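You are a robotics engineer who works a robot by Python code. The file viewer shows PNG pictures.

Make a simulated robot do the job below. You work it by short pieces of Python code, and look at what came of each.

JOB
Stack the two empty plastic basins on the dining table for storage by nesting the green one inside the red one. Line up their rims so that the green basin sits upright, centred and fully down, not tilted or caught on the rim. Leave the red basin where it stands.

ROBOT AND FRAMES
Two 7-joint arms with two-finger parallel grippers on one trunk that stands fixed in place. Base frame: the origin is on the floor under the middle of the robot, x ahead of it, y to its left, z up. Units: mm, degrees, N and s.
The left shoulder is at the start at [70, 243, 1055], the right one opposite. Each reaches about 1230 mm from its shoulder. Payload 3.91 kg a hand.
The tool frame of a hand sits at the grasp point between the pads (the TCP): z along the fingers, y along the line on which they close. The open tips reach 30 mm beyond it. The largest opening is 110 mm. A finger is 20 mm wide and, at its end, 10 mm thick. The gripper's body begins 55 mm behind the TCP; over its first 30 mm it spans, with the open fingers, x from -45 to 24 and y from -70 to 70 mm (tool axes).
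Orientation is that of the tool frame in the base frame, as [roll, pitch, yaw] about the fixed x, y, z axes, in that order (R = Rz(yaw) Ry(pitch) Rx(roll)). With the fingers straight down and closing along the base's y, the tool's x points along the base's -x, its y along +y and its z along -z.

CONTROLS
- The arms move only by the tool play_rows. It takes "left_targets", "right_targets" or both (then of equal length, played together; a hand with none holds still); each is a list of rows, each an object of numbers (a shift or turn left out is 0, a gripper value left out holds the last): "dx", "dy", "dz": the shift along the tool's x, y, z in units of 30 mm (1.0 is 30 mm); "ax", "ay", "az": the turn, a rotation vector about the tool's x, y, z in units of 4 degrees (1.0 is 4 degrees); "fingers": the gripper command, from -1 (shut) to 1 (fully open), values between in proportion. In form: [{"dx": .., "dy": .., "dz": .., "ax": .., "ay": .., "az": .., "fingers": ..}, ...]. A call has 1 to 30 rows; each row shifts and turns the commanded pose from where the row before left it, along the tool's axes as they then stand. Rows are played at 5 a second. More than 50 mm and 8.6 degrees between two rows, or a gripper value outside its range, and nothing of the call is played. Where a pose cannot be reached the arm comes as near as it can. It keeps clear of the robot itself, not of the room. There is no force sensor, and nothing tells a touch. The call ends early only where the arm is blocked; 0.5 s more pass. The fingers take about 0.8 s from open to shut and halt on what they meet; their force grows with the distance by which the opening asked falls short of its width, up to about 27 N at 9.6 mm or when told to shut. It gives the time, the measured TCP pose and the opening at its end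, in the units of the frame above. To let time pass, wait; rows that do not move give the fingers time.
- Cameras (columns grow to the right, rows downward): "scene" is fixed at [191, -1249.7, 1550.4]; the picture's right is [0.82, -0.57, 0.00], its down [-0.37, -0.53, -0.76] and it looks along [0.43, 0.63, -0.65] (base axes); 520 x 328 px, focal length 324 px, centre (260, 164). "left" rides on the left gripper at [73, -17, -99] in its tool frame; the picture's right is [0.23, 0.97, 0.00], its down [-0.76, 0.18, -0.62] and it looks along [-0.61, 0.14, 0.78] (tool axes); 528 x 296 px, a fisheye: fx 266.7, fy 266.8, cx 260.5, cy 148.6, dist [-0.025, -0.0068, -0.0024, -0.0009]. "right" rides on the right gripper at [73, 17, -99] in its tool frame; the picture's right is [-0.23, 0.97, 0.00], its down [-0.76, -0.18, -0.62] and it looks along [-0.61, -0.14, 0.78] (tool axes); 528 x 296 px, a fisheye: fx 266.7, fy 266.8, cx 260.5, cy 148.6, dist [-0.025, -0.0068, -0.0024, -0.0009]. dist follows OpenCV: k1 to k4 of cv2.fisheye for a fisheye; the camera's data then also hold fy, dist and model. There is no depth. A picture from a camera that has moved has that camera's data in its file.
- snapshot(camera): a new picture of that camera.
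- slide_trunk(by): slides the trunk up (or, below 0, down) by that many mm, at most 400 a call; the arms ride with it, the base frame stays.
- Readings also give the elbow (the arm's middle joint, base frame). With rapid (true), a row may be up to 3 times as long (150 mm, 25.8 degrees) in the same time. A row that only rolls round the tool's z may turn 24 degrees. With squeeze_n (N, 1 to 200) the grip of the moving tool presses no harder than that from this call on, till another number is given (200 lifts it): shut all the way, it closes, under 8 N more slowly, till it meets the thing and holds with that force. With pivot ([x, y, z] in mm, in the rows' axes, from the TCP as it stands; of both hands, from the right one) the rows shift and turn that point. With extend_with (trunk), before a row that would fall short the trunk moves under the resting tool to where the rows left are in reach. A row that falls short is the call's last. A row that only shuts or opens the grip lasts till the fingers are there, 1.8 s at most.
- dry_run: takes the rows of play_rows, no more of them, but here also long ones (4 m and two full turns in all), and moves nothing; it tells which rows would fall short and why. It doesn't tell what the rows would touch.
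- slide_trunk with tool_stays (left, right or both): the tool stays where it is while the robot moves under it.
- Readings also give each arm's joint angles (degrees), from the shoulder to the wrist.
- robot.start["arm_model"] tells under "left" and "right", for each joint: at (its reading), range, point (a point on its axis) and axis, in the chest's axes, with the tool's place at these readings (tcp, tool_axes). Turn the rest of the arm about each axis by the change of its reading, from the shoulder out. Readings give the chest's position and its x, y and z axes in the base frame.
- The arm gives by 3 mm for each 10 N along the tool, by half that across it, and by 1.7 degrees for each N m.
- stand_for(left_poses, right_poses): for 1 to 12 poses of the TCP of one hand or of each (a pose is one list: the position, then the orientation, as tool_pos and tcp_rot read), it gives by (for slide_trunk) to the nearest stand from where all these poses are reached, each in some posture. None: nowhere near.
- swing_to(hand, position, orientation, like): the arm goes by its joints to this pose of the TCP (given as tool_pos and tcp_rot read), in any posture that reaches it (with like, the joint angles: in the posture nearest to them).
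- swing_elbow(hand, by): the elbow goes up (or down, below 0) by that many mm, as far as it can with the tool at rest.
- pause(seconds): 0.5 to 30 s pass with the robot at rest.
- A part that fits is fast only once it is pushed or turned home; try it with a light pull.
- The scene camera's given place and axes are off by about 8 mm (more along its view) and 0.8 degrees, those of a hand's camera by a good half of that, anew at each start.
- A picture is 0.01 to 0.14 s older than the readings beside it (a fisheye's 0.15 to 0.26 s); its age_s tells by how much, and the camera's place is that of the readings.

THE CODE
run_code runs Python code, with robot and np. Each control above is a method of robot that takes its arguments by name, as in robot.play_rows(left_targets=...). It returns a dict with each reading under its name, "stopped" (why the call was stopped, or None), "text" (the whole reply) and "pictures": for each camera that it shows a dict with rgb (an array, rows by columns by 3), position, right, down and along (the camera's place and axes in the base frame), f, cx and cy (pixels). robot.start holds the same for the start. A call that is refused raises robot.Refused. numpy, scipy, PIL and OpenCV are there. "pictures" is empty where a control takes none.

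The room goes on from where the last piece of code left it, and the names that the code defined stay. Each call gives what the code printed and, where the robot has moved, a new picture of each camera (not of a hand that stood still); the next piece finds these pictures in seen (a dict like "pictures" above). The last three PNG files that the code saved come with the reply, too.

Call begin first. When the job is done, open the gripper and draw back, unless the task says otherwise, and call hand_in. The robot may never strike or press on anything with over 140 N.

Request:
begin()

```text
The code runs in /workdir/runs/start0.
time: 0.0
left_tool_pos: [673.6, -98.3, 1149.8]
left_tcp_rot: [179.8, -0.1, -179.9]
left_grip_width: 110.3
left_joint angles: [96.0, 15.2, -64.9, 97.6, 99.8, -115.2, 85.8]
left_elbow: [596.3, 351.9, 1125.7]
right_tool_pos: [423.3, -607.5, 1103.1]
right_tcp_rot: [179.9, -0.1, 180.0]
right_grip_width: 109.8
right_joint angles: [34.5, 126.6, -26.5, 124.1, 121.7, -84.0, 13.3]
right_elbow: [-76.7, -687.3, 1327.4]
trunk travel left (down, up): [-500.0, 440.0]
chest position: [7.4, -4.7, 1054.4]
chest axes: [[1.0, 0.0004, -0.0066], [-0.0004, 1.0, 0.004], [0.0066, -0.004, 1.0]]
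at 0 s; pictures: scene, right, left
```

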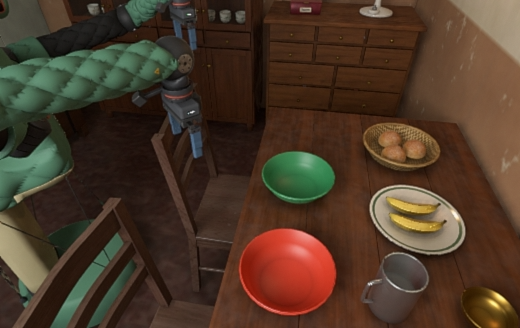

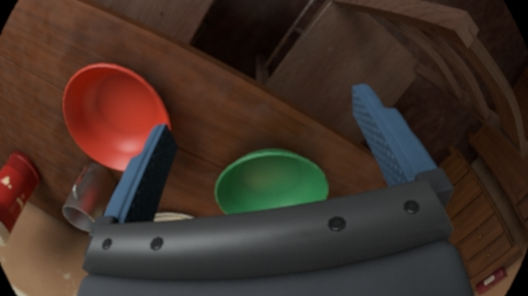

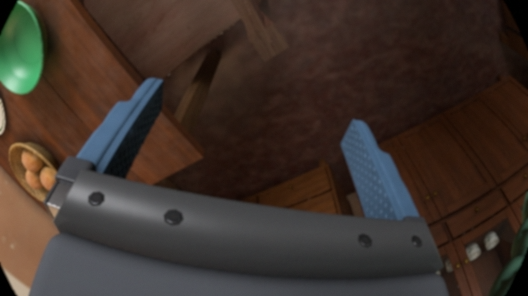

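```python
import cv2, pickle, json
from PIL import Image
print(robot.start.keys())
for k,v in robot.start.items():
    if k not in('pictures',): print(k, v)
for c,p in robot.start['pictures'].items():
    print(c,{k:v for k,v in p.items() if k!='rgb'})
    Image.fromarray(p['rgb']).resize((p['rgb'].shape[1]*3,p['rgb'].shape[0]*3),Image.LANCZOS).save(c+'.png')
```

```text
dict_keys(['stopped', 'text', 'time', 'left_tool_pos', 'left_tcp_rot', 'left_grip_width', 'left_joint angles', 'left_elbow', 'right_tool_pos', 'right_tcp_rot', 'right_grip_width', 'right_joint angles', 'right_elbow', 'trunk travel left (down, up)', 'chest position', 'chest axes', 'pictures', 'arm_model'])
stopped None
text time: 0.0
left_tool_pos: [673.6, -98.3, 1149.8]
left_tcp_rot: [179.8, -0.1, -179.9]
left_grip_width: 110.3
left_joint angles: [96.0, 15.2, -64.9, 97.6, 99.8, -115.2, 85.8]
left_elbow: [596.3, 351.9, 1125.7]
right_tool_pos: [423.3, -607.5, 1103.1]
right_tcp_rot: [179.9, -0.1, 180.0]
right_grip_width: 109.8
right_joint angles: [34.5, 126.6, -26.5, 124.1, 121.7, -84.0, 13.3]
right_elbow: [-76.7, -687.3, 1327.4]
trunk travel left (down, up): [-500.0, 440.0]
chest position: [7.4, -4.7, 1054.4]
chest axes: [[1.0, 0.0004, -0.0066], [-0.0004, 1.0, 0.004], [0.0066, -0.004, 1.0]]
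time 0.0
left_tool_pos [673.6, -98.3, 1149.8]
left_tcp_rot [179.8, -0.1, -179.9]
left_grip_width 110.3
left_joint angles [96.0, 15.2, -64.9, 97.6, 99.8, -115.2, 85.8]
left_elbow [596.3, 351.9, 1125.7]
right_tool_pos [423.3, -607.5, 1103.1]
right_tcp_rot [179.9, -0.1, 180.0]
right_grip_width 109.8
right_joint angles [34.5, 126.6, -26.5, 124.1, 121.7, -84.0, 13.3]
right_elbow [-76.7, -687.3, 1327.4]
trunk travel left (down, up) [-500.0, 440.0]
chest position [7.4, -4.7, 1054.4]
chest axes [[1.0, 0.0004, -0.0066], [-0.0004, 1.0, 0.004], [0.0066, -0.004, 1.0]]
arm_model {'left': {'at': [95.95, 15.24, -64.93, 97.6, 99.76, -115.22, 85.83], 'range': [[-66.0, 170.0], [-23.0, 147.0], [-147.0, 147.0], [2.0, 144.0], [-164.0, 164.0], [-115.0, 115.0], [-172.0, 172.0]], 'point': [[63.0, 160.1, 0.5], [63.0, 246.7, 0.2], [218.6, 289.4, 17.2], [588.7, 356.7, 73.8], [634.7, 218.4, 149.1], [655.5, -86.9, 296.1], [656.2, -87.2, 241.1]], 'axis': [[0.0, -1.0, 0.004], [-0.1102, 0.004, 0.9939], [-0.959, -0.2632, -0.1053], [0.2105, -0.4124, -0.8864], [-0.0613, 0.8993, -0.4329], [-0.9972, -0.0734, -0.0114], [-0.0119, 0.0067, 0.9999]], 'slides': [False, False, False, False, False, False, False], 'tcp': [657.8, -88.1, 106.1], 'tool_axes': [[-0.9999, -0.0007, -0.0119], [-0.0006, 1.0, -0.0067], [0.0119, -0.0067, -0.9999]]}, 'right': {'at': [34.53, 126.62, -26.52, 124.05, 121.67, -84.01, 13.31], 'range': [[-66.0, 170.0], [-23.0, 147.0], [-147.0, 147.0], [2.0, 144.0], [-164.0, 164.0], [-115.0, 115.0], [-172.0, 172.0]], 'point': [[63.0, -151.6, 1.8], [63.0, -238.3, 2.1], [7.6, -368.2, 82.0], [-86.8, -681.1, 276.5], [77.1, -674.8, 281.2], [406.0, -597.3, 249.3], [406.7, -597.6, 194.3]], 'axis': [[0.0, -1.0, 0.004], [-0.82, -0.0023, -0.5723], [-0.3414, -0.8006, 0.4924], [-0.0448, 0.5371, 0.8423], [0.969,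 0.2283, -0.094], [0.2302, -0.9731, 0.0095], [0.0123, -0.0069, -0.9999]], 'slides': [False, False, False, False, False, False, False], 'tcp': [408.3, -598.6, 59.3], 'tool_axes': [[-0.9999, -0.0001, -0.0123], [0.0, 1.0, -0.0069], [0.0123, -0.0069, -0.9999]]}}
scene {'position': array([  191. , -1249.7,  1550.4]), 'right': array([ 0.8213, -0.5705,  0.    ]), 'down': array([-0.3693, -0.5317, -0.7622]), 'along': array([ 0.4348,  0.626 , -0.6474]), 'f': 324.2, 'cx': 260.0, 'cy': 164.0, 'age_s': 0.118}
right {'position': array([ 348.7, -590.3, 1201.7]), 'right': array([0.2259, 0.9741, 0.0022]), 'down': array([ 0.7624, -0.1782,  0.6222]), 'along': array([ 0.6065, -0.139 , -0.7829]), 'f': 266.7, 'cx': 260.5, 'cy': 148.6, 'fy': 266.8, 'dist': array([-0.025 , -0.0068, -0.0024, -0.0009]), 'model': 'fisheye', 'age_s': 0.207}
left {'position': array([ 599.8, -113.7, 1249. ]), 'right': array([-0.2277,  0.9737,  0.0027]), 'down': array([0.7625, 0.1766, 0.6223]), 'along': array([ 0.6055,  0.1437, -0.7828]), 'f': 266.7, 'cx': 260.5, 'cy': 148.6, 'fy': 266.8, 'dist': array([-0.025 , -0.0068, -0.0024, -0.0009]), 'model': 'fisheye', 'age_s': 0.192}
at 0 s; pictures: scene.png, right.png, left.png
```

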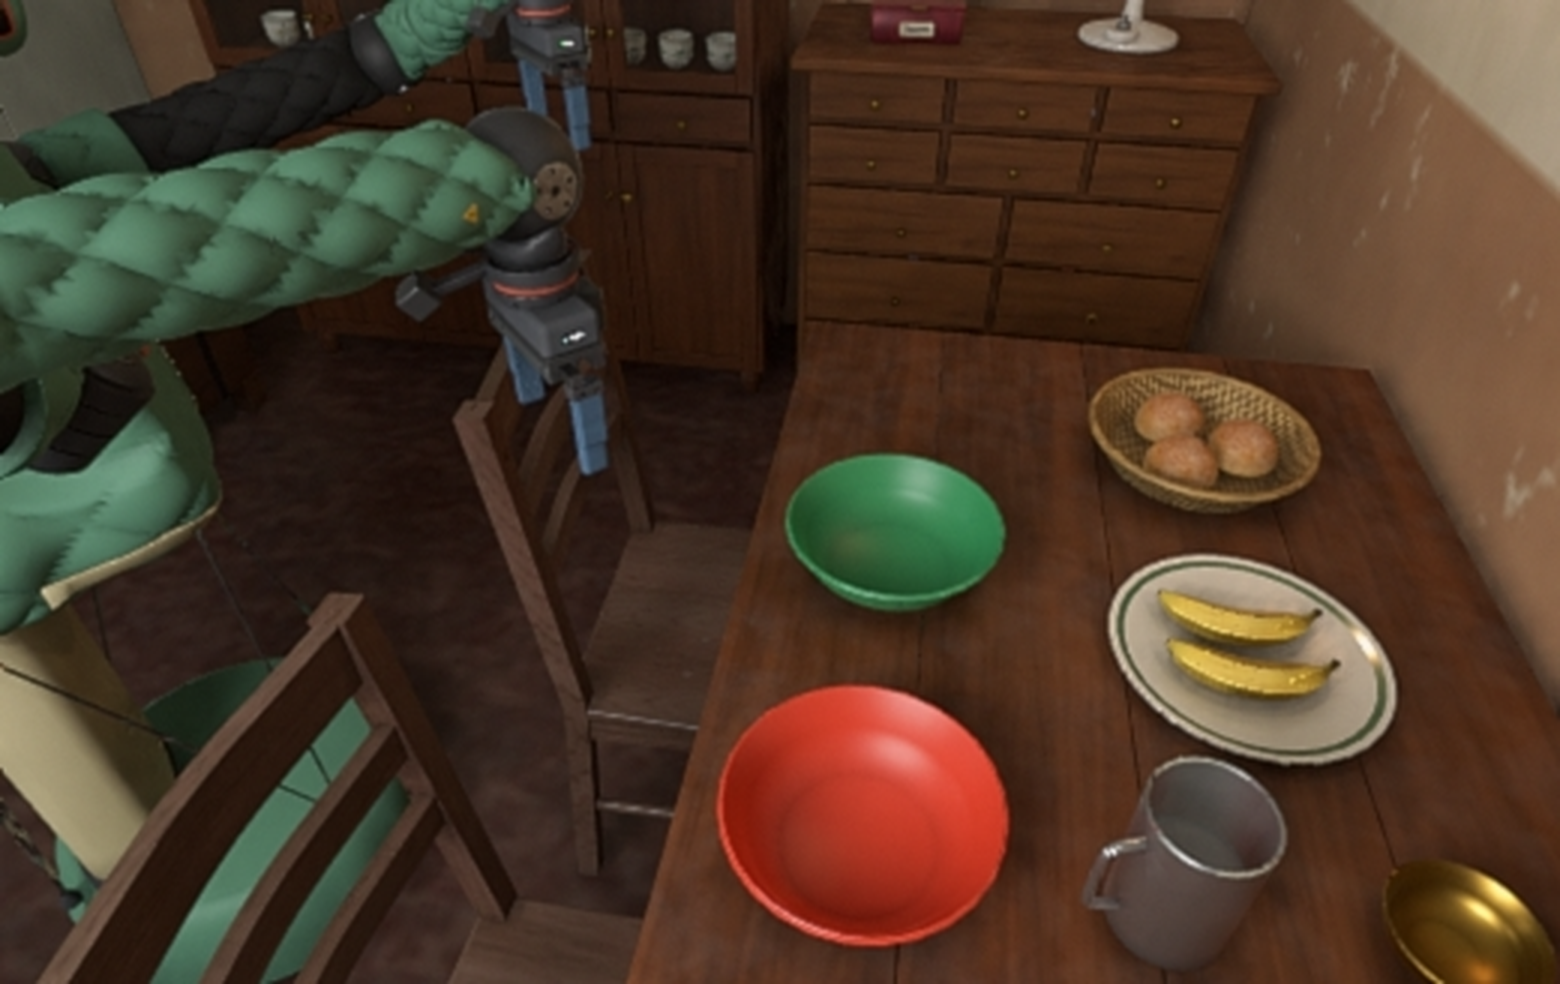

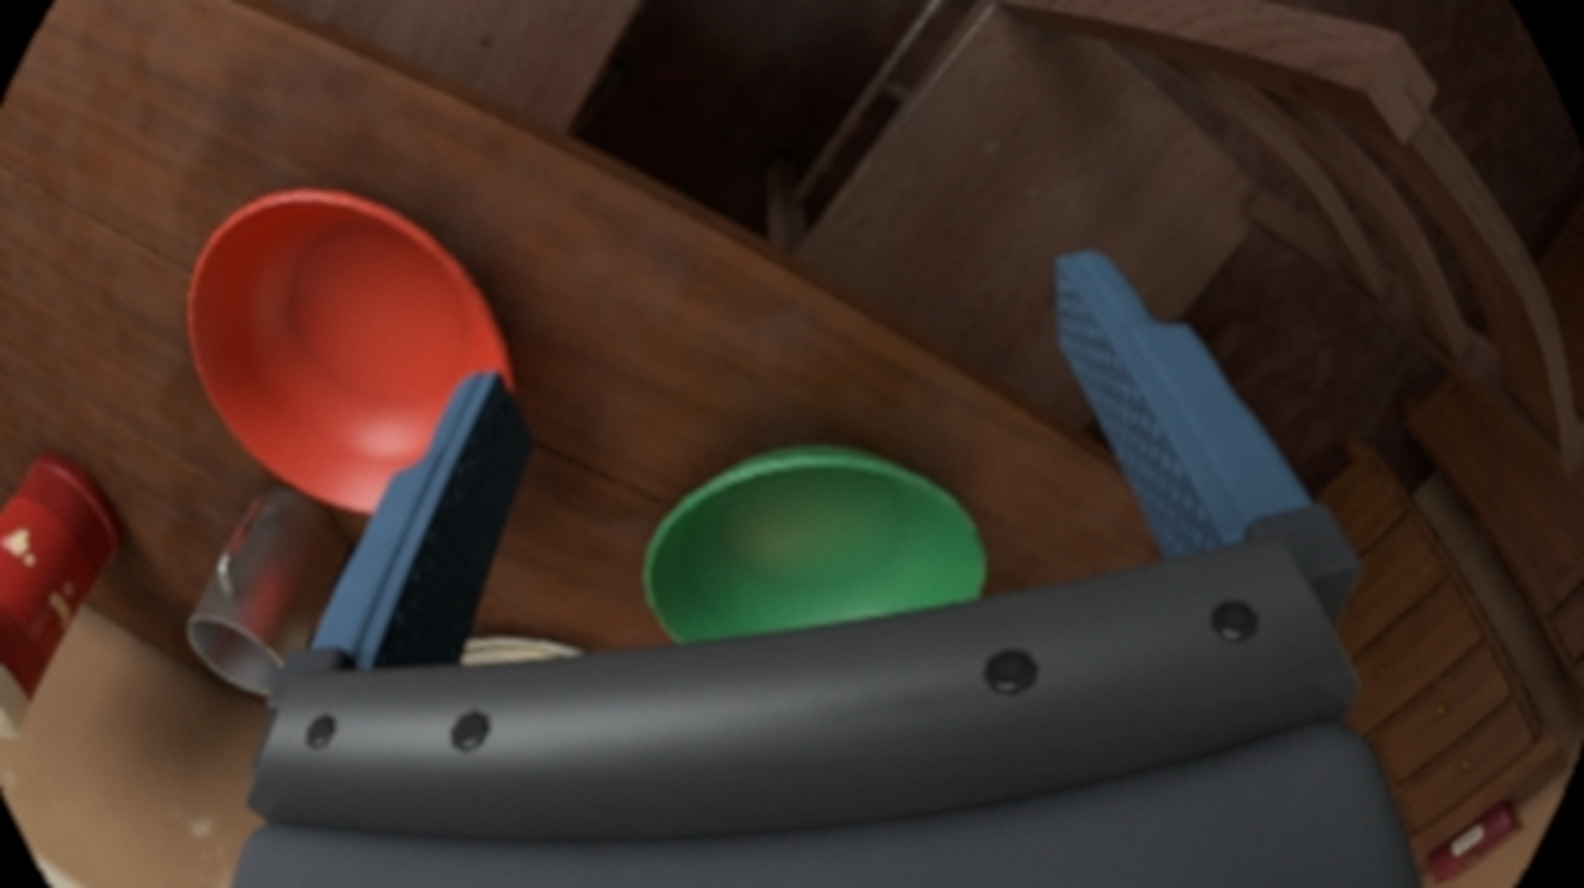

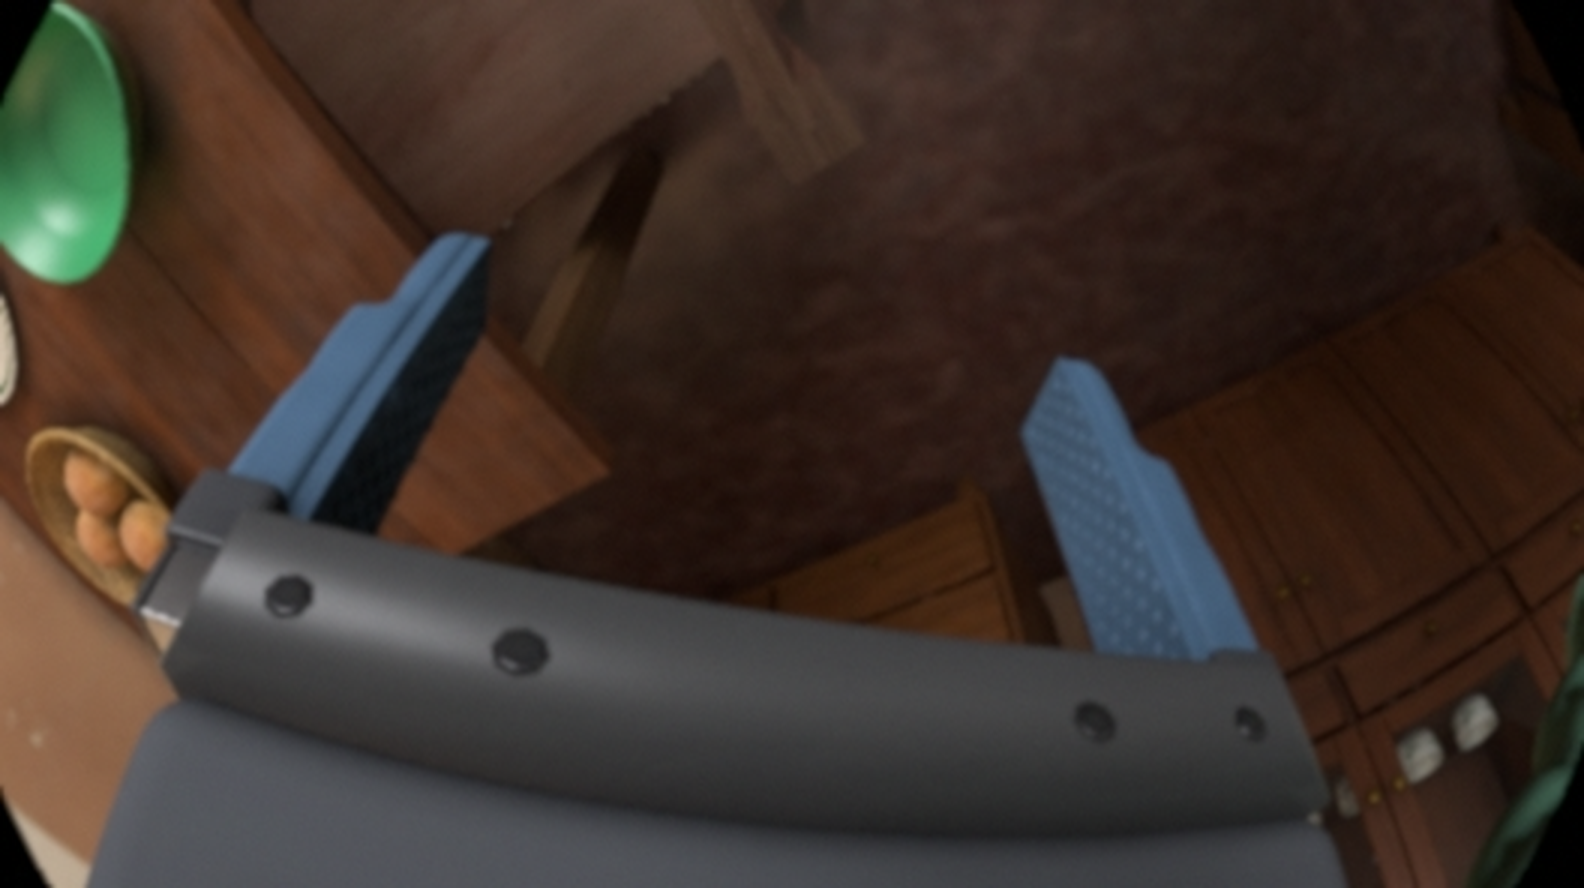

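```python
from scipy.spatial.transform import Rotation as Rot
from scipy.optimize import least_squares
def proj(p,P):
    P=np.atleast_2d(P).astype(float)-p['position']
    x=P@p['right'];y=P@p['down'];z=P@p['along']
    if p.get('model')=='fisheye':
        r=np.hypot(x,y);th=np.arctan2(r,z);k=p['dist']
        td=th*(1+k[0]*th**2+k[1]*th**4+k[2]*th**6+k[3]*th**8)
        s=td/np.maximum(r,1e-9)
        return np.c_[p['cx']+p['f']*x*s,p['cy']+p['fy']*y*s]
    return np.c_[p['cx']+p['f']*x/z,p['cy']+p['f']*y/z]
def ray(p,uv):
    uv=np.atleast_2d(uv).astype(float)
    a=(uv[:,0]-p['cx'])/p['f'];b=(uv[:,1]-p['cy'])/p.get('fy',p['f'])
    if p.get('model')=='fisheye':
        td=np.hypot(a,b);th=td.copy();k=p['dist']
        for _ in range(30):
            th=td/(1+k[0]*th**2+k[1]*th**4+k[2]*th**6+k[3]*th**8)
        s=np.sin(th)/np.maximum(td,1e-9)
        d=np.outer(a*s,p['right'])+np.outer(b*s,p['down'])+np.outer(np.cos(th),p['along'])
    else:
        d=np.outer(a,p['right'])+np.outer(b,p['down'])+p['along']
    return d/np.linalg.norm(d,axis=1)[:,None]
def atz(p,uv,z):
    d=ray(p,uv);t=(z-p['position'][2])/d[:,2]
    return p['position']+d*t[:,None]
def tri(obs):
    A=np.zeros((3,3));b=np.zeros(3)
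    for p,uv in obs:
        d=ray(p,uv)[0];M=np.eye(3)-np.outer(d,d);A+=M;b+=M@p['position']
    X=np.linalg.solve(A,b)
    return X,[np.round(proj(p,X)[0]-uv,1) for p,uv in obs]
S0=robot.start['pictures']
def s3(l): return (np.array(l,float)+0.5)/3-0.5
pts={'green':{'scene':s3([(786,525),(800,487),(840,461),(890,454),(940,463),(985,492),(1005,535),(990,569),(950,592),(900,599),(850,590),(805,560)]),
 'right':s3([(645,575),(660,532),(705,490),(760,463),(820,453),(880,462),(940,494),(975,530),(987,570),(660,622)]),
 'left':s3([(60,2),(100,35),(125,100),(130,170),(120,235),(95,272),(65,283),(20,265)])},
 'red':{'scene':s3([(719,805),(735,748),(785,702),(850,686),(920,700),(980,745),(1008,815),(995,875),(950,925),(875,946),(800,925),(745,875)]),
 'right':s3([(189,320),(200,255),(245,205),(310,189),(380,205),(450,260),(495,330),(205,380),(250,450),(310,497),(360,513)])}}
def circ(c,r,n=None,N=360):
    t=np.linspace(0,2*np.pi,N,endpoint=False)
    if n is None: return np.c_[c[0]+r*np.cos(t),c[1]+r*np.sin(t),np.full(N,c[2])]
    n=np.array(n,float);n/=np.linalg.norm(n);u=np.cross([0,1,0],n);u/=np.linalg.norm(u);v=np.cross(n,u)
    return np.array(c)+r*(np.outer(np.cos(t),u)+np.outer(np.sin(t),v))
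def fit(obs,x0):
    def f(x):
        out=[]
        for p,uv in obs:
            P=atz(p,uv,x[2]);d=np.linalg.norm(P-p['position'],axis=1)
            out.append((np.hypot(P[:,0]-x[0],P[:,1]-x[1])-x[3])/d*p['f'])
        return np.concatenate(out)
    r=least_squares(f,x0);return r.x,np.std(r.fun)
for n in pts:
    print(n,fit([(S0[c],u) for c,u in pts[n].items()],[600,-700,830,120]))
print('corner',tri([(S0['scene'],s3((803,322))),(S0['left'],s3((610,470)))]))
print('chair top',tri([(S0['scene'],s3((470,410))),(S0['right'],s3((1410,90)))]))
```

```text
green (array([ 769.32692529, -660.91171028,  822.85454019,  121.09958352]), np.float64(2.0955736704896766))
red (array([ 511.89214747, -916.20826278,  827.50356672,  120.33804058]), np.float64(1.5464801775426313))
corner (array([1008.43881752, -152.80708056,  763.44913737]), [array([ 2.2, -2.6]), array([ 1.6, -6.7])])
chair top (array([ 419.34239645, -340.43595058,  932.18263919]), [array([ 3.2, -1.6]), array([-0.6, -8.8])])
at 0 s; pictures: none, as the robot has not moved
```

```python
ST={'last':robot.start}
def Rm(rpy): return Rot.from_euler('xyz',rpy,degrees=True).as_matrix()
def pose(h='right'):
    r=ST['last'];return np.array(r[h+'_tool_pos'],float),Rm(r[h+'_tcp_rot'])
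def mkrows(p0,R0,p1,R1,step=25,astep=5,fingers=None):
    rv=Rot.from_matrix(R0.T@R1).as_rotvec()
    n=max(1,int(np.ceil(max(np.linalg.norm(p1-p0)/step,np.degrees(np.linalg.norm(rv))/astep))))
    rows=[];R=R0.copy();dR=Rot.from_rotvec(rv/n).as_matrix()
    for i in range(n):
        d=R.T@((p1-p0)/n)/30;a=np.degrees(rv/n)/4
        row=dict(dx=float(d[0]),dy=float(d[1]),dz=float(d[2]),ax=float(a[0]),ay=float(a[1]),az=float(a[2]))
        if fingers is not None: row['fingers']=fingers
        rows.append(row);R=R@dR
    return rows
def rep(r,h='right'):
    print('t',r['time'],'stopped',r['stopped'],r[h+'_tool_pos'],r[h+'_tcp_rot'],'w',r[h+'_grip_width'],'elbow',r[h+'_elbow'],'j',r[h+'_joint angles'])
def play(rows,h='right',**k):
    for i in range(0,len(rows),30):
        r=robot.play_rows(**{h+'_targets':rows[i:i+30]},**k);ST['last']=r
        if r['stopped']: print(r['text']);break
    rep(r,h);return r
def move(p1,R1=None,h='right',step=25,astep=5,fingers=None,dry=False,**k):
    p0,R0=pose(h)
    if R1 is None:R1=R0
    rows=mkrows(p0,R0,np.array(p1,float),R1,step,astep,fingers)
    if dry:
        print(robot.dry_run(**{h+'_targets':rows})['text']);return
    return play(rows,h,**k)
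def Rdown(head,tilt=0):
    # head: azimuth of tool -x ; tilt>0: fingers lean toward the heading
    return Rot.from_euler('z',head,degrees=True).as_matrix()@Rot.from_euler('y',-tilt,degrees=True).as_matrix()@np.diag([-1.,1,-1])
V={}
def snap(c,name=None,scale=3,save=True):
    p=robot.snapshot(camera=c)['pictures'][c]
    if name: V[name]=p
    if save: Image.fromarray(p['rgb']).resize((p['rgb'].shape[1]*scale,p['rgb'].shape[0]*scale),Image.BICUBIC).save((name or c)+'.png')
    return p
move([720,-630,1030],Rdown(-30,-15),dry=True)
move([720,-630,1030],Rdown(-30,0),dry=True)
```

```text
every row is in reach
every row is in reach
at 0 s; pictures: scene
```

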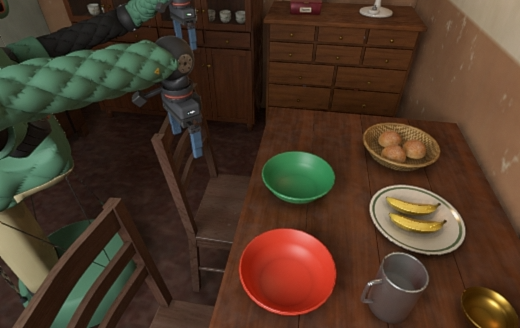

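```python
r=move([720,-630,1030],Rdown(-30,0))
snap('right','a1');snap('scene','sa1')
```

```text
t 3.9 stopped None [719.2, -629.4, 1032.4] [180.0, 0.1, 149.9] w 109.8 elbow [226.6, -665.2, 1354.2] j [-21.1, 127.7, 8.3, 93.9, 124.9, -72.8, 38.7]
at 4 s; pictures: scene, right, a1.png, sa1.png
```

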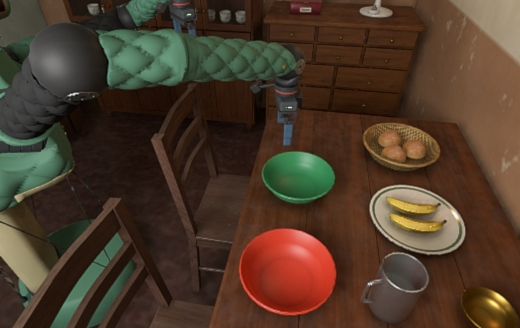

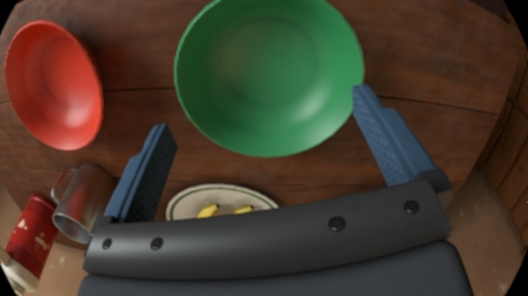

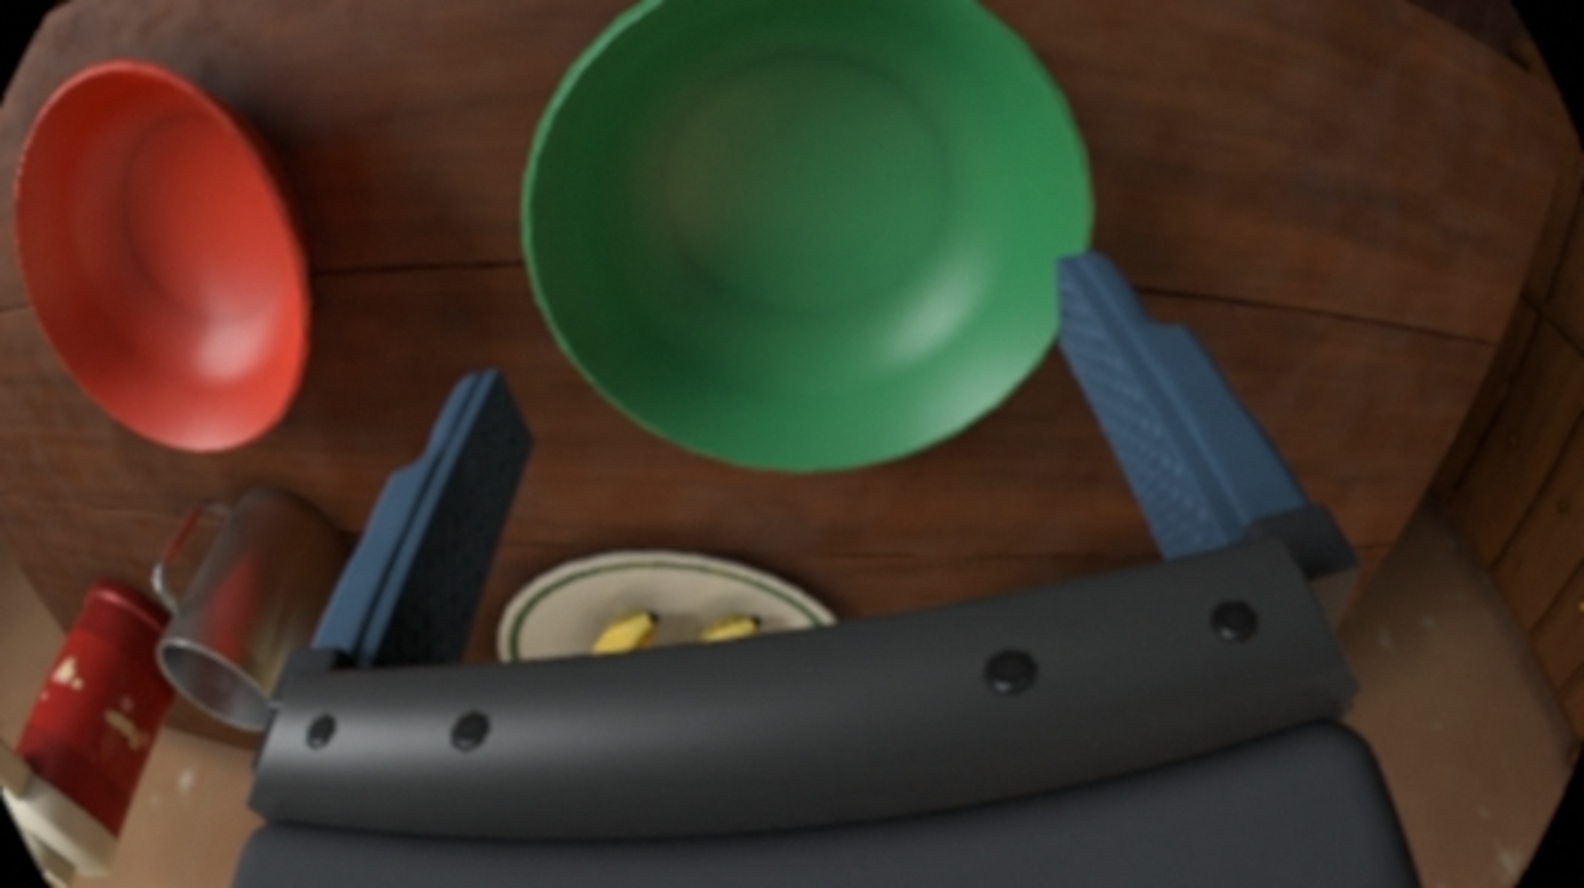

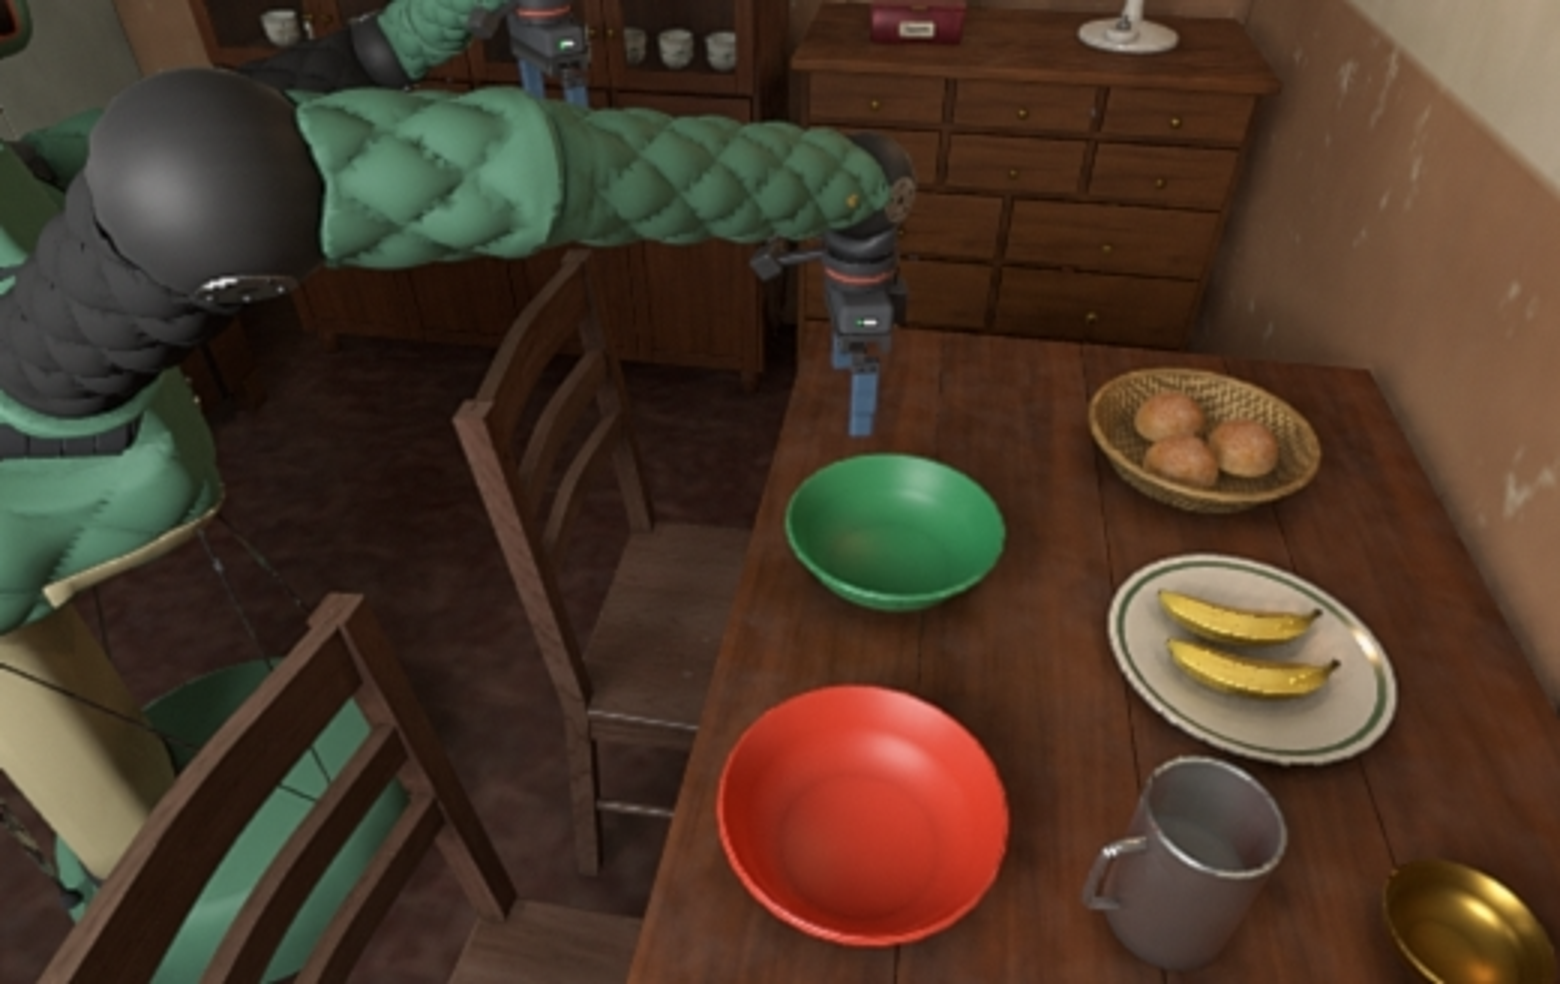

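```python
r=move([560,-730,1050],Rdown(-35,0))
snap('right','a2')
r=move([450,-870,1030],Rdown(-35,0))
snap('right','a3')
r=move([570,-760,950],Rdown(-35,0))
snap('right','a4')
```

```text
t 5.9 stopped None [558.1, -730.6, 1048.7] [179.8, 0.1, 145.4] w 109.8 elbow [55.9, -714.0, 1323.1] j [10.9, 120.9, -18.0, 103.1, 118.6, -78.2, 37.1]
t 8.0 stopped None [450.1, -868.3, 1031.4] [-179.7, 0.0, 144.8] w 109.8 elbow [-26.4, -711.0, 1314.5] j [26.4, 123.2, -40.1, 97.4, 118.2, -77.8, 21.0]
t 10.2 stopped None [569.7, -759.3, 950.2] [180.0, -0.1, 144.6] w 109.8 elbow [75.1, -741.3, 1268.2] j [8.0, 114.0, -20.3, 101.5, 111.6, -74.6, 37.9]
at 10 s; pictures: scene, right, a2.png, a3.png, a4.png
```

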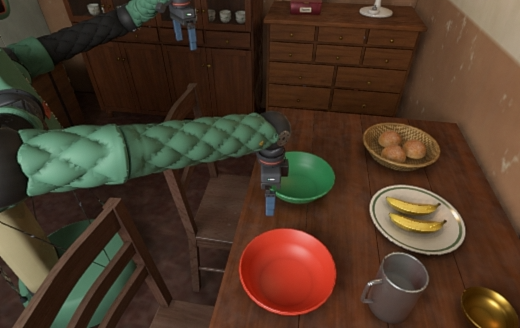

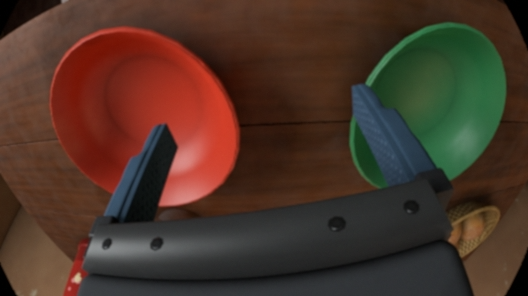

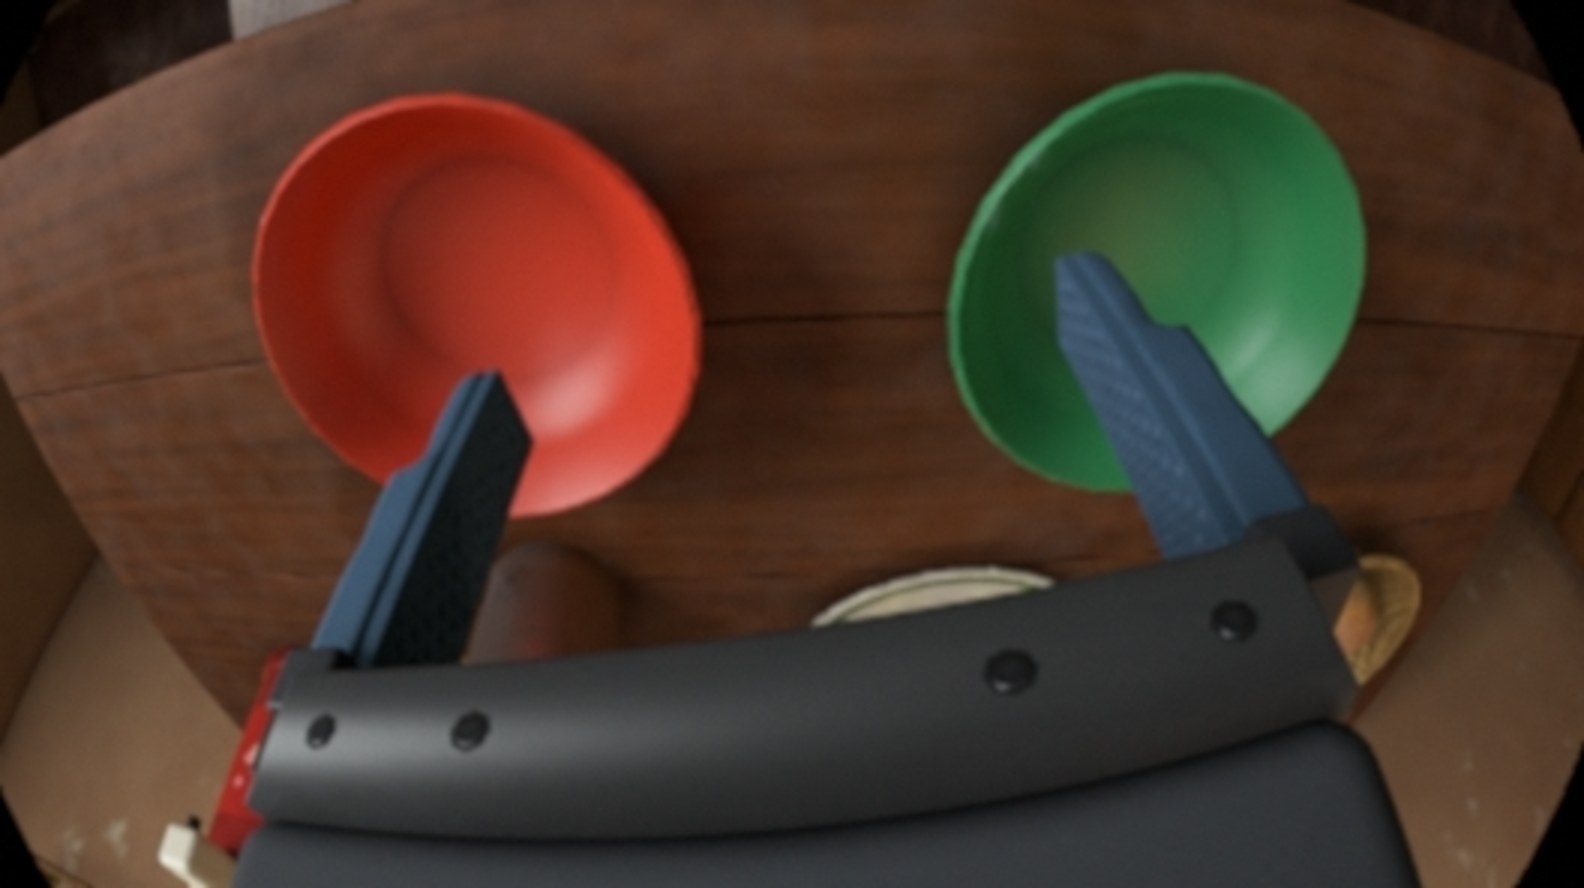

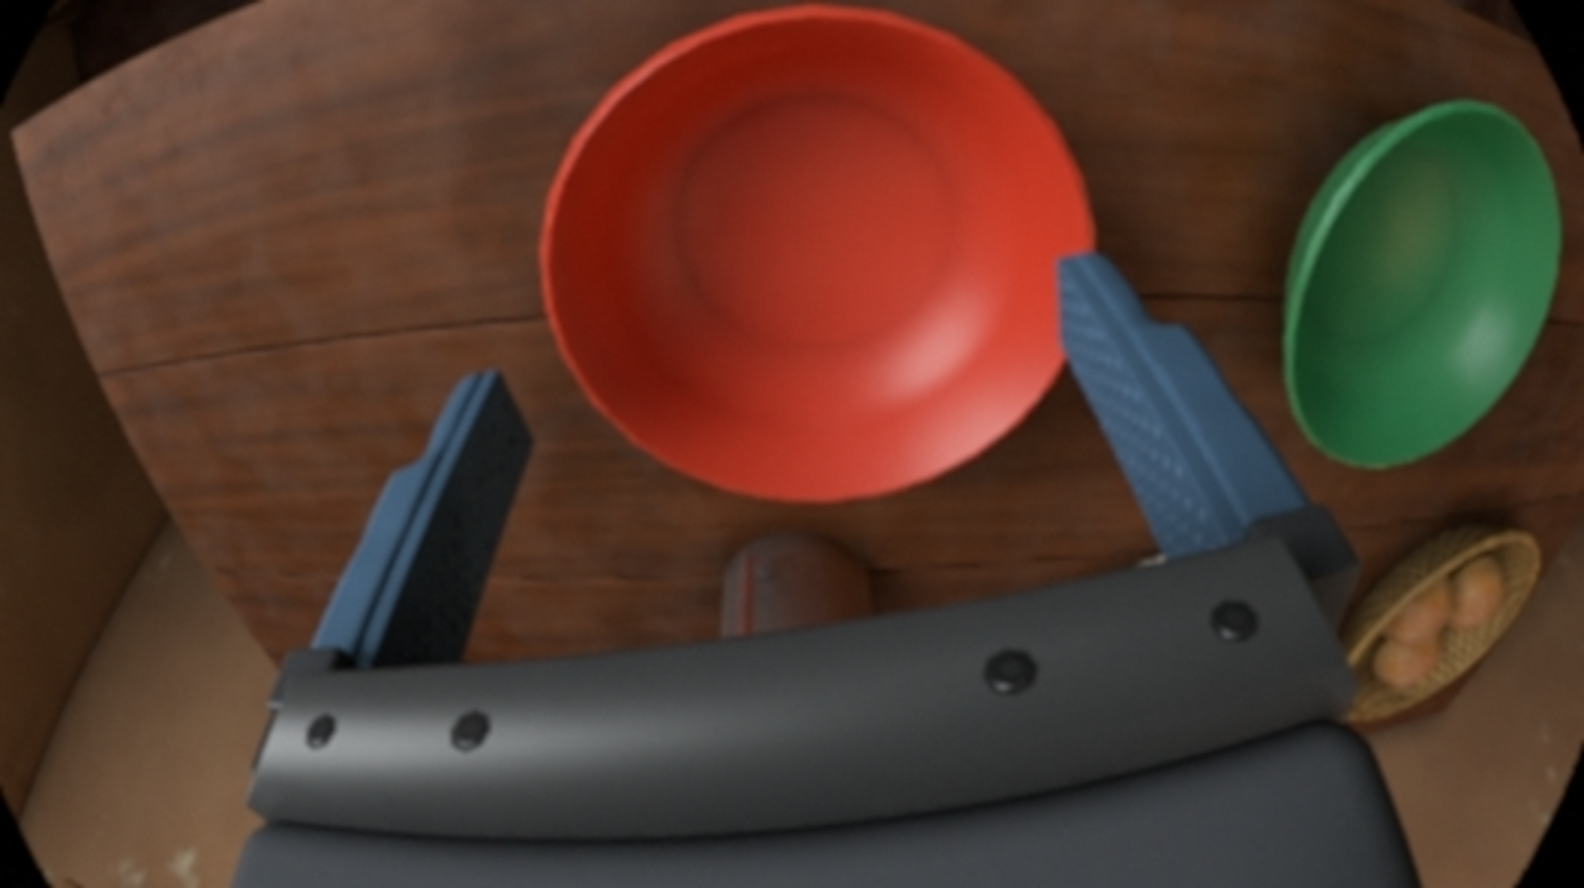

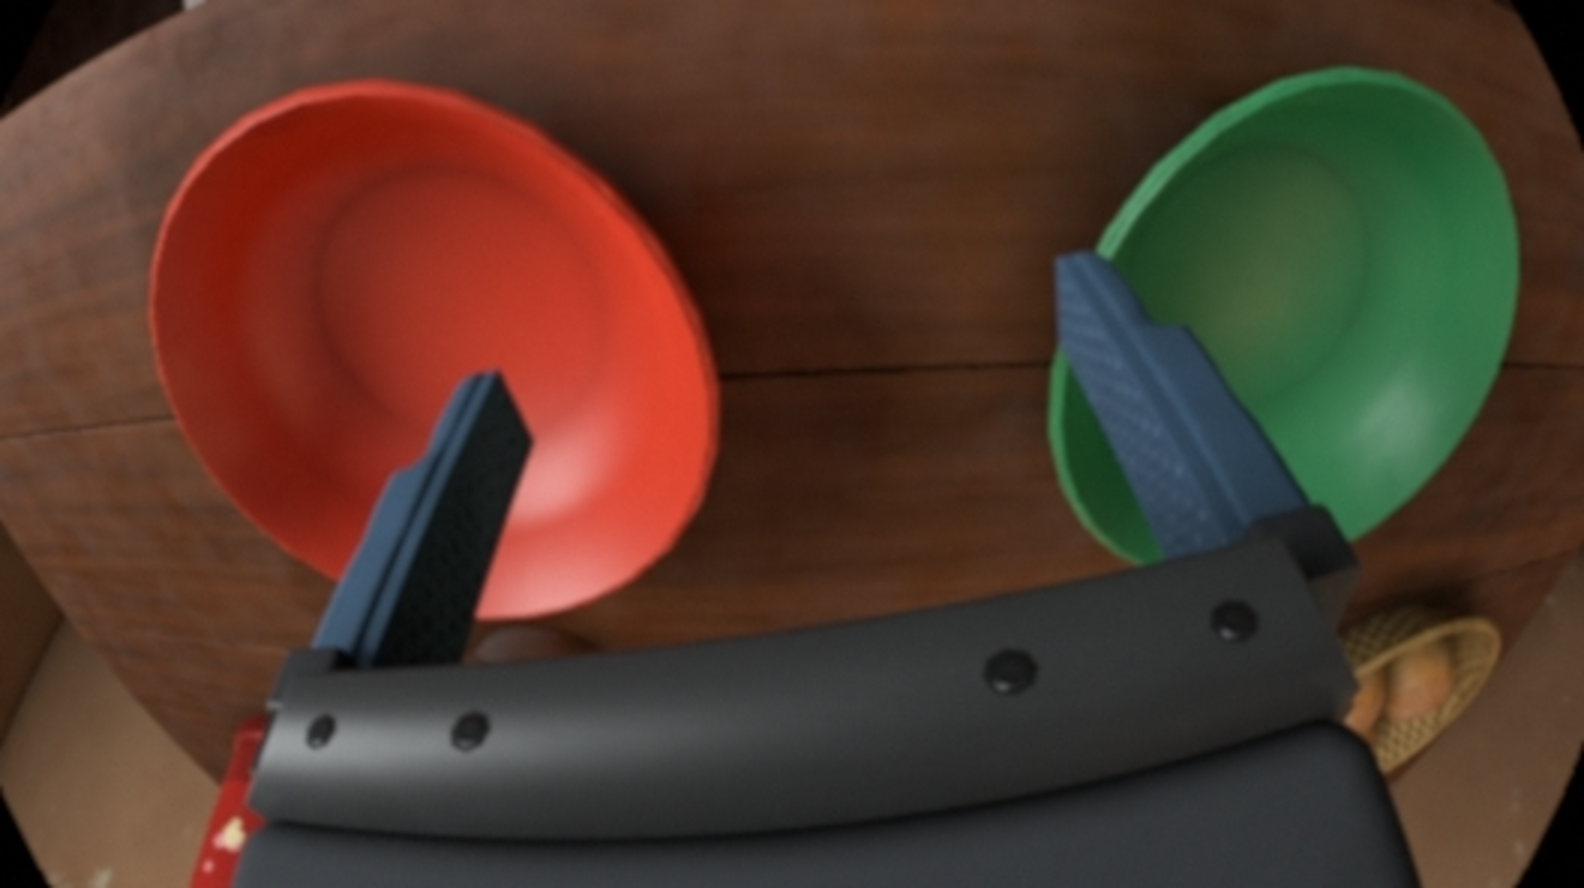

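```python
from scipy import ndimage as ndi
V['a0']=S0['right'];V['s0']=S0['scene'];V['l0']=S0['left']
def score(p,col):
    im=p['rgb'].astype(float);R,G,B=im[...,0],im[...,1],im[...,2]
    if col=='green': return G-R*0.9-0.1*B
    return R-0.8*G-0.3*B
def bil(im,uv): return ndi.map_coordinates(im,[uv[...,1],uv[...,0]],order=1,mode='nearest')
def edges(p,col,c,r,n=None,w=6,N=120,thr=25):
    C=proj(p,circ(c,r,n,N));T=np.roll(C,-1,0)-np.roll(C,1,0);T/=np.linalg.norm(T,axis=1)[:,None]
    Nn=np.c_[T[:,1],-T[:,0]];m=C.mean(0);Nn*=np.sign(((C-m)*Nn).sum(1))[:,None]
    sc=score(p,col);s=np.arange(-w,w+.01,.25);out=[]
    im=p['rgb'].astype(float);H,W=sc.shape
    for a,nn in zip(C,Nn):
        uv=a+s[:,None]*nn
        if uv.min()<1 or uv[:,0].max()>W-2 or uv[:,1].max()>H-2: continue
        v=bil(sc,uv);g=-np.gradient(ndi.gaussian_filter1d(v,2));i=g.argmax()
        if i<4 or i>len(s)-5 or v[max(0,i-10)]-v[min(len(s)-1,i+10)]<thr: continue
        o=uv[min(len(s)-1,i+12)];ro,bo=bil(im[...,0],o[None])[0],bil(im[...,2],o[None])[0]
        if ro<bo*1.25: continue
        out.append(uv[i])
    return np.array(out).reshape(-1,2)
G0=np.array([769,-661,823,121.]);R0_=np.array([512,-916,827,121.])
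def corr(p,x):
    # x: rotation (deg, camera axes), translation (camera axes)
    A=np.c_[p['right'],p['down'],p['along']];q=dict(p)
    B=A@Rot.from_rotvec(np.radians(x[:3])).as_matrix()
    q['right'],q['down'],q['along']=B.T;q['position']=p['position']+A@x[3:6];return q
def cres(p,uv,x):
    C=proj(p,circ(x[:3],x[3],(x[4],x[5],1) if len(x)>4 else None,N=240))
    d=np.linalg.norm(uv[:,None]-C[None],axis=2);i=d.argmin(1)
    T=C[(i+1)%240]-C[i-1];T/=np.linalg.norm(T,axis=1)[:,None]
    e=uv-C[i];return e[:,0]*T[:,1]-e[:,1]*T[:,0]
def draw(p,curves=[],dots=[],name='o',scale=3,crop=None):
    im=cv2.resize(p['rgb'],None,fx=scale,fy=scale,interpolation=cv2.INTER_CUBIC)
    for C in curves:
        uv=(proj(p,C)+.5)*scale-.5
        for a in uv: cv2.circle(im,tuple(int(round(t)) for t in a),1,(255,255,0),-1)
    for uv in dots:
        for a in (np.atleast_2d(uv)+.5)*scale-.5: cv2.circle(im,tuple(int(round(t)) for t in a),2,(0,255,255),-1)
    if crop: im=im[crop[1]*scale:crop[3]*scale,crop[0]*scale:crop[2]*scale]
    if name: Image.fromarray(im).save(name+'.png')
    return im
X=np.r_[G0,R0_,np.zeros(12)]
def joint(names,X,ws=(8,4,3)):
    for w in ws:
        E={}
        for k in names:
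            q=corr(V[k],X[14:20] if k[0]=='s' else X[8:14])
            E[k,'green']=edges(q,'green',X[:3],X[3],w=w+2);E[k,'red']=edges(q,'red',X[4:7],X[7],w=w+2)
        def f(x):
            o=[x[8:11]/.4,x[11:14]/3,x[14:17]/.6,x[17:20]/7]
            for (k,col),uv in E.items():
                if len(uv)<5: continue
                q=corr(V[k],x[14:20] if k[0]=='s' else x[8:14])
                o.append(cres(q,uv,x[:4] if col=='green' else x[4:8])*0.6)
            return np.concatenate(o)
        r=least_squares(f,X,loss='soft_l1',f_scale=0.5,x_scale=1,diff_step=None);X=r.x
        print(np.round(X,2),np.std(r.fun[12:])/.6)
    return X,E
X,E=joint(['a0','a1','a2','a3','a4','s0'],X)
for k in ['a2','a3','s0']:
    q=corr(V[k],X[14:20] if k[0]=='s' else X[8:14])
    draw(q,[circ(X[:3],X[3],N=120),circ(X[4:7],X[7],N=120)],[E[k,'green'],E[k,'red']],'o'+k)
```

```text
[ 7.6708e+02 -6.5990e+02  8.1820e+02  1.2337e+02  5.1034e+02 -9.1431e+02
  8.1963e+02  1.2261e+02 -2.2000e-01  5.4000e-01  7.0000e-02 -3.3800e+00
 -1.0480e+01 -5.0000e-02  1.7000e-01  6.0000e-01  8.6000e-01 -1.4000e+00
  9.2000e-01 -2.7600e+00] 0.9754654206108856
[ 7.6728e+02 -6.6007e+02  8.1839e+02  1.2335e+02  5.1056e+02 -9.1453e+02
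  8.1975e+02  1.2263e+02 -2.3000e-01  5.3000e-01  8.0000e-02 -3.3600e+00
 -1.0240e+01  4.0000e-02  1.6000e-01  6.0000e-01  8.4000e-01 -1.1200e+00
  7.2000e-01 -2.8900e+00] 0.9288184754108366
[ 7.6708e+02 -6.6003e+02  8.1870e+02  1.2324e+02  5.1052e+02 -9.1455e+02
  8.1971e+02  1.2262e+02 -2.5000e-01  5.4000e-01  7.0000e-02 -3.4900e+00
 -1.0410e+01  5.0000e-02  1.7000e-01  5.9000e-01  8.1000e-01 -1.1600e+00
  9.5000e-01 -3.0300e+00] 0.819361983705096
at 10 s; pictures: oa2.png, oa3.png, os0.png
```

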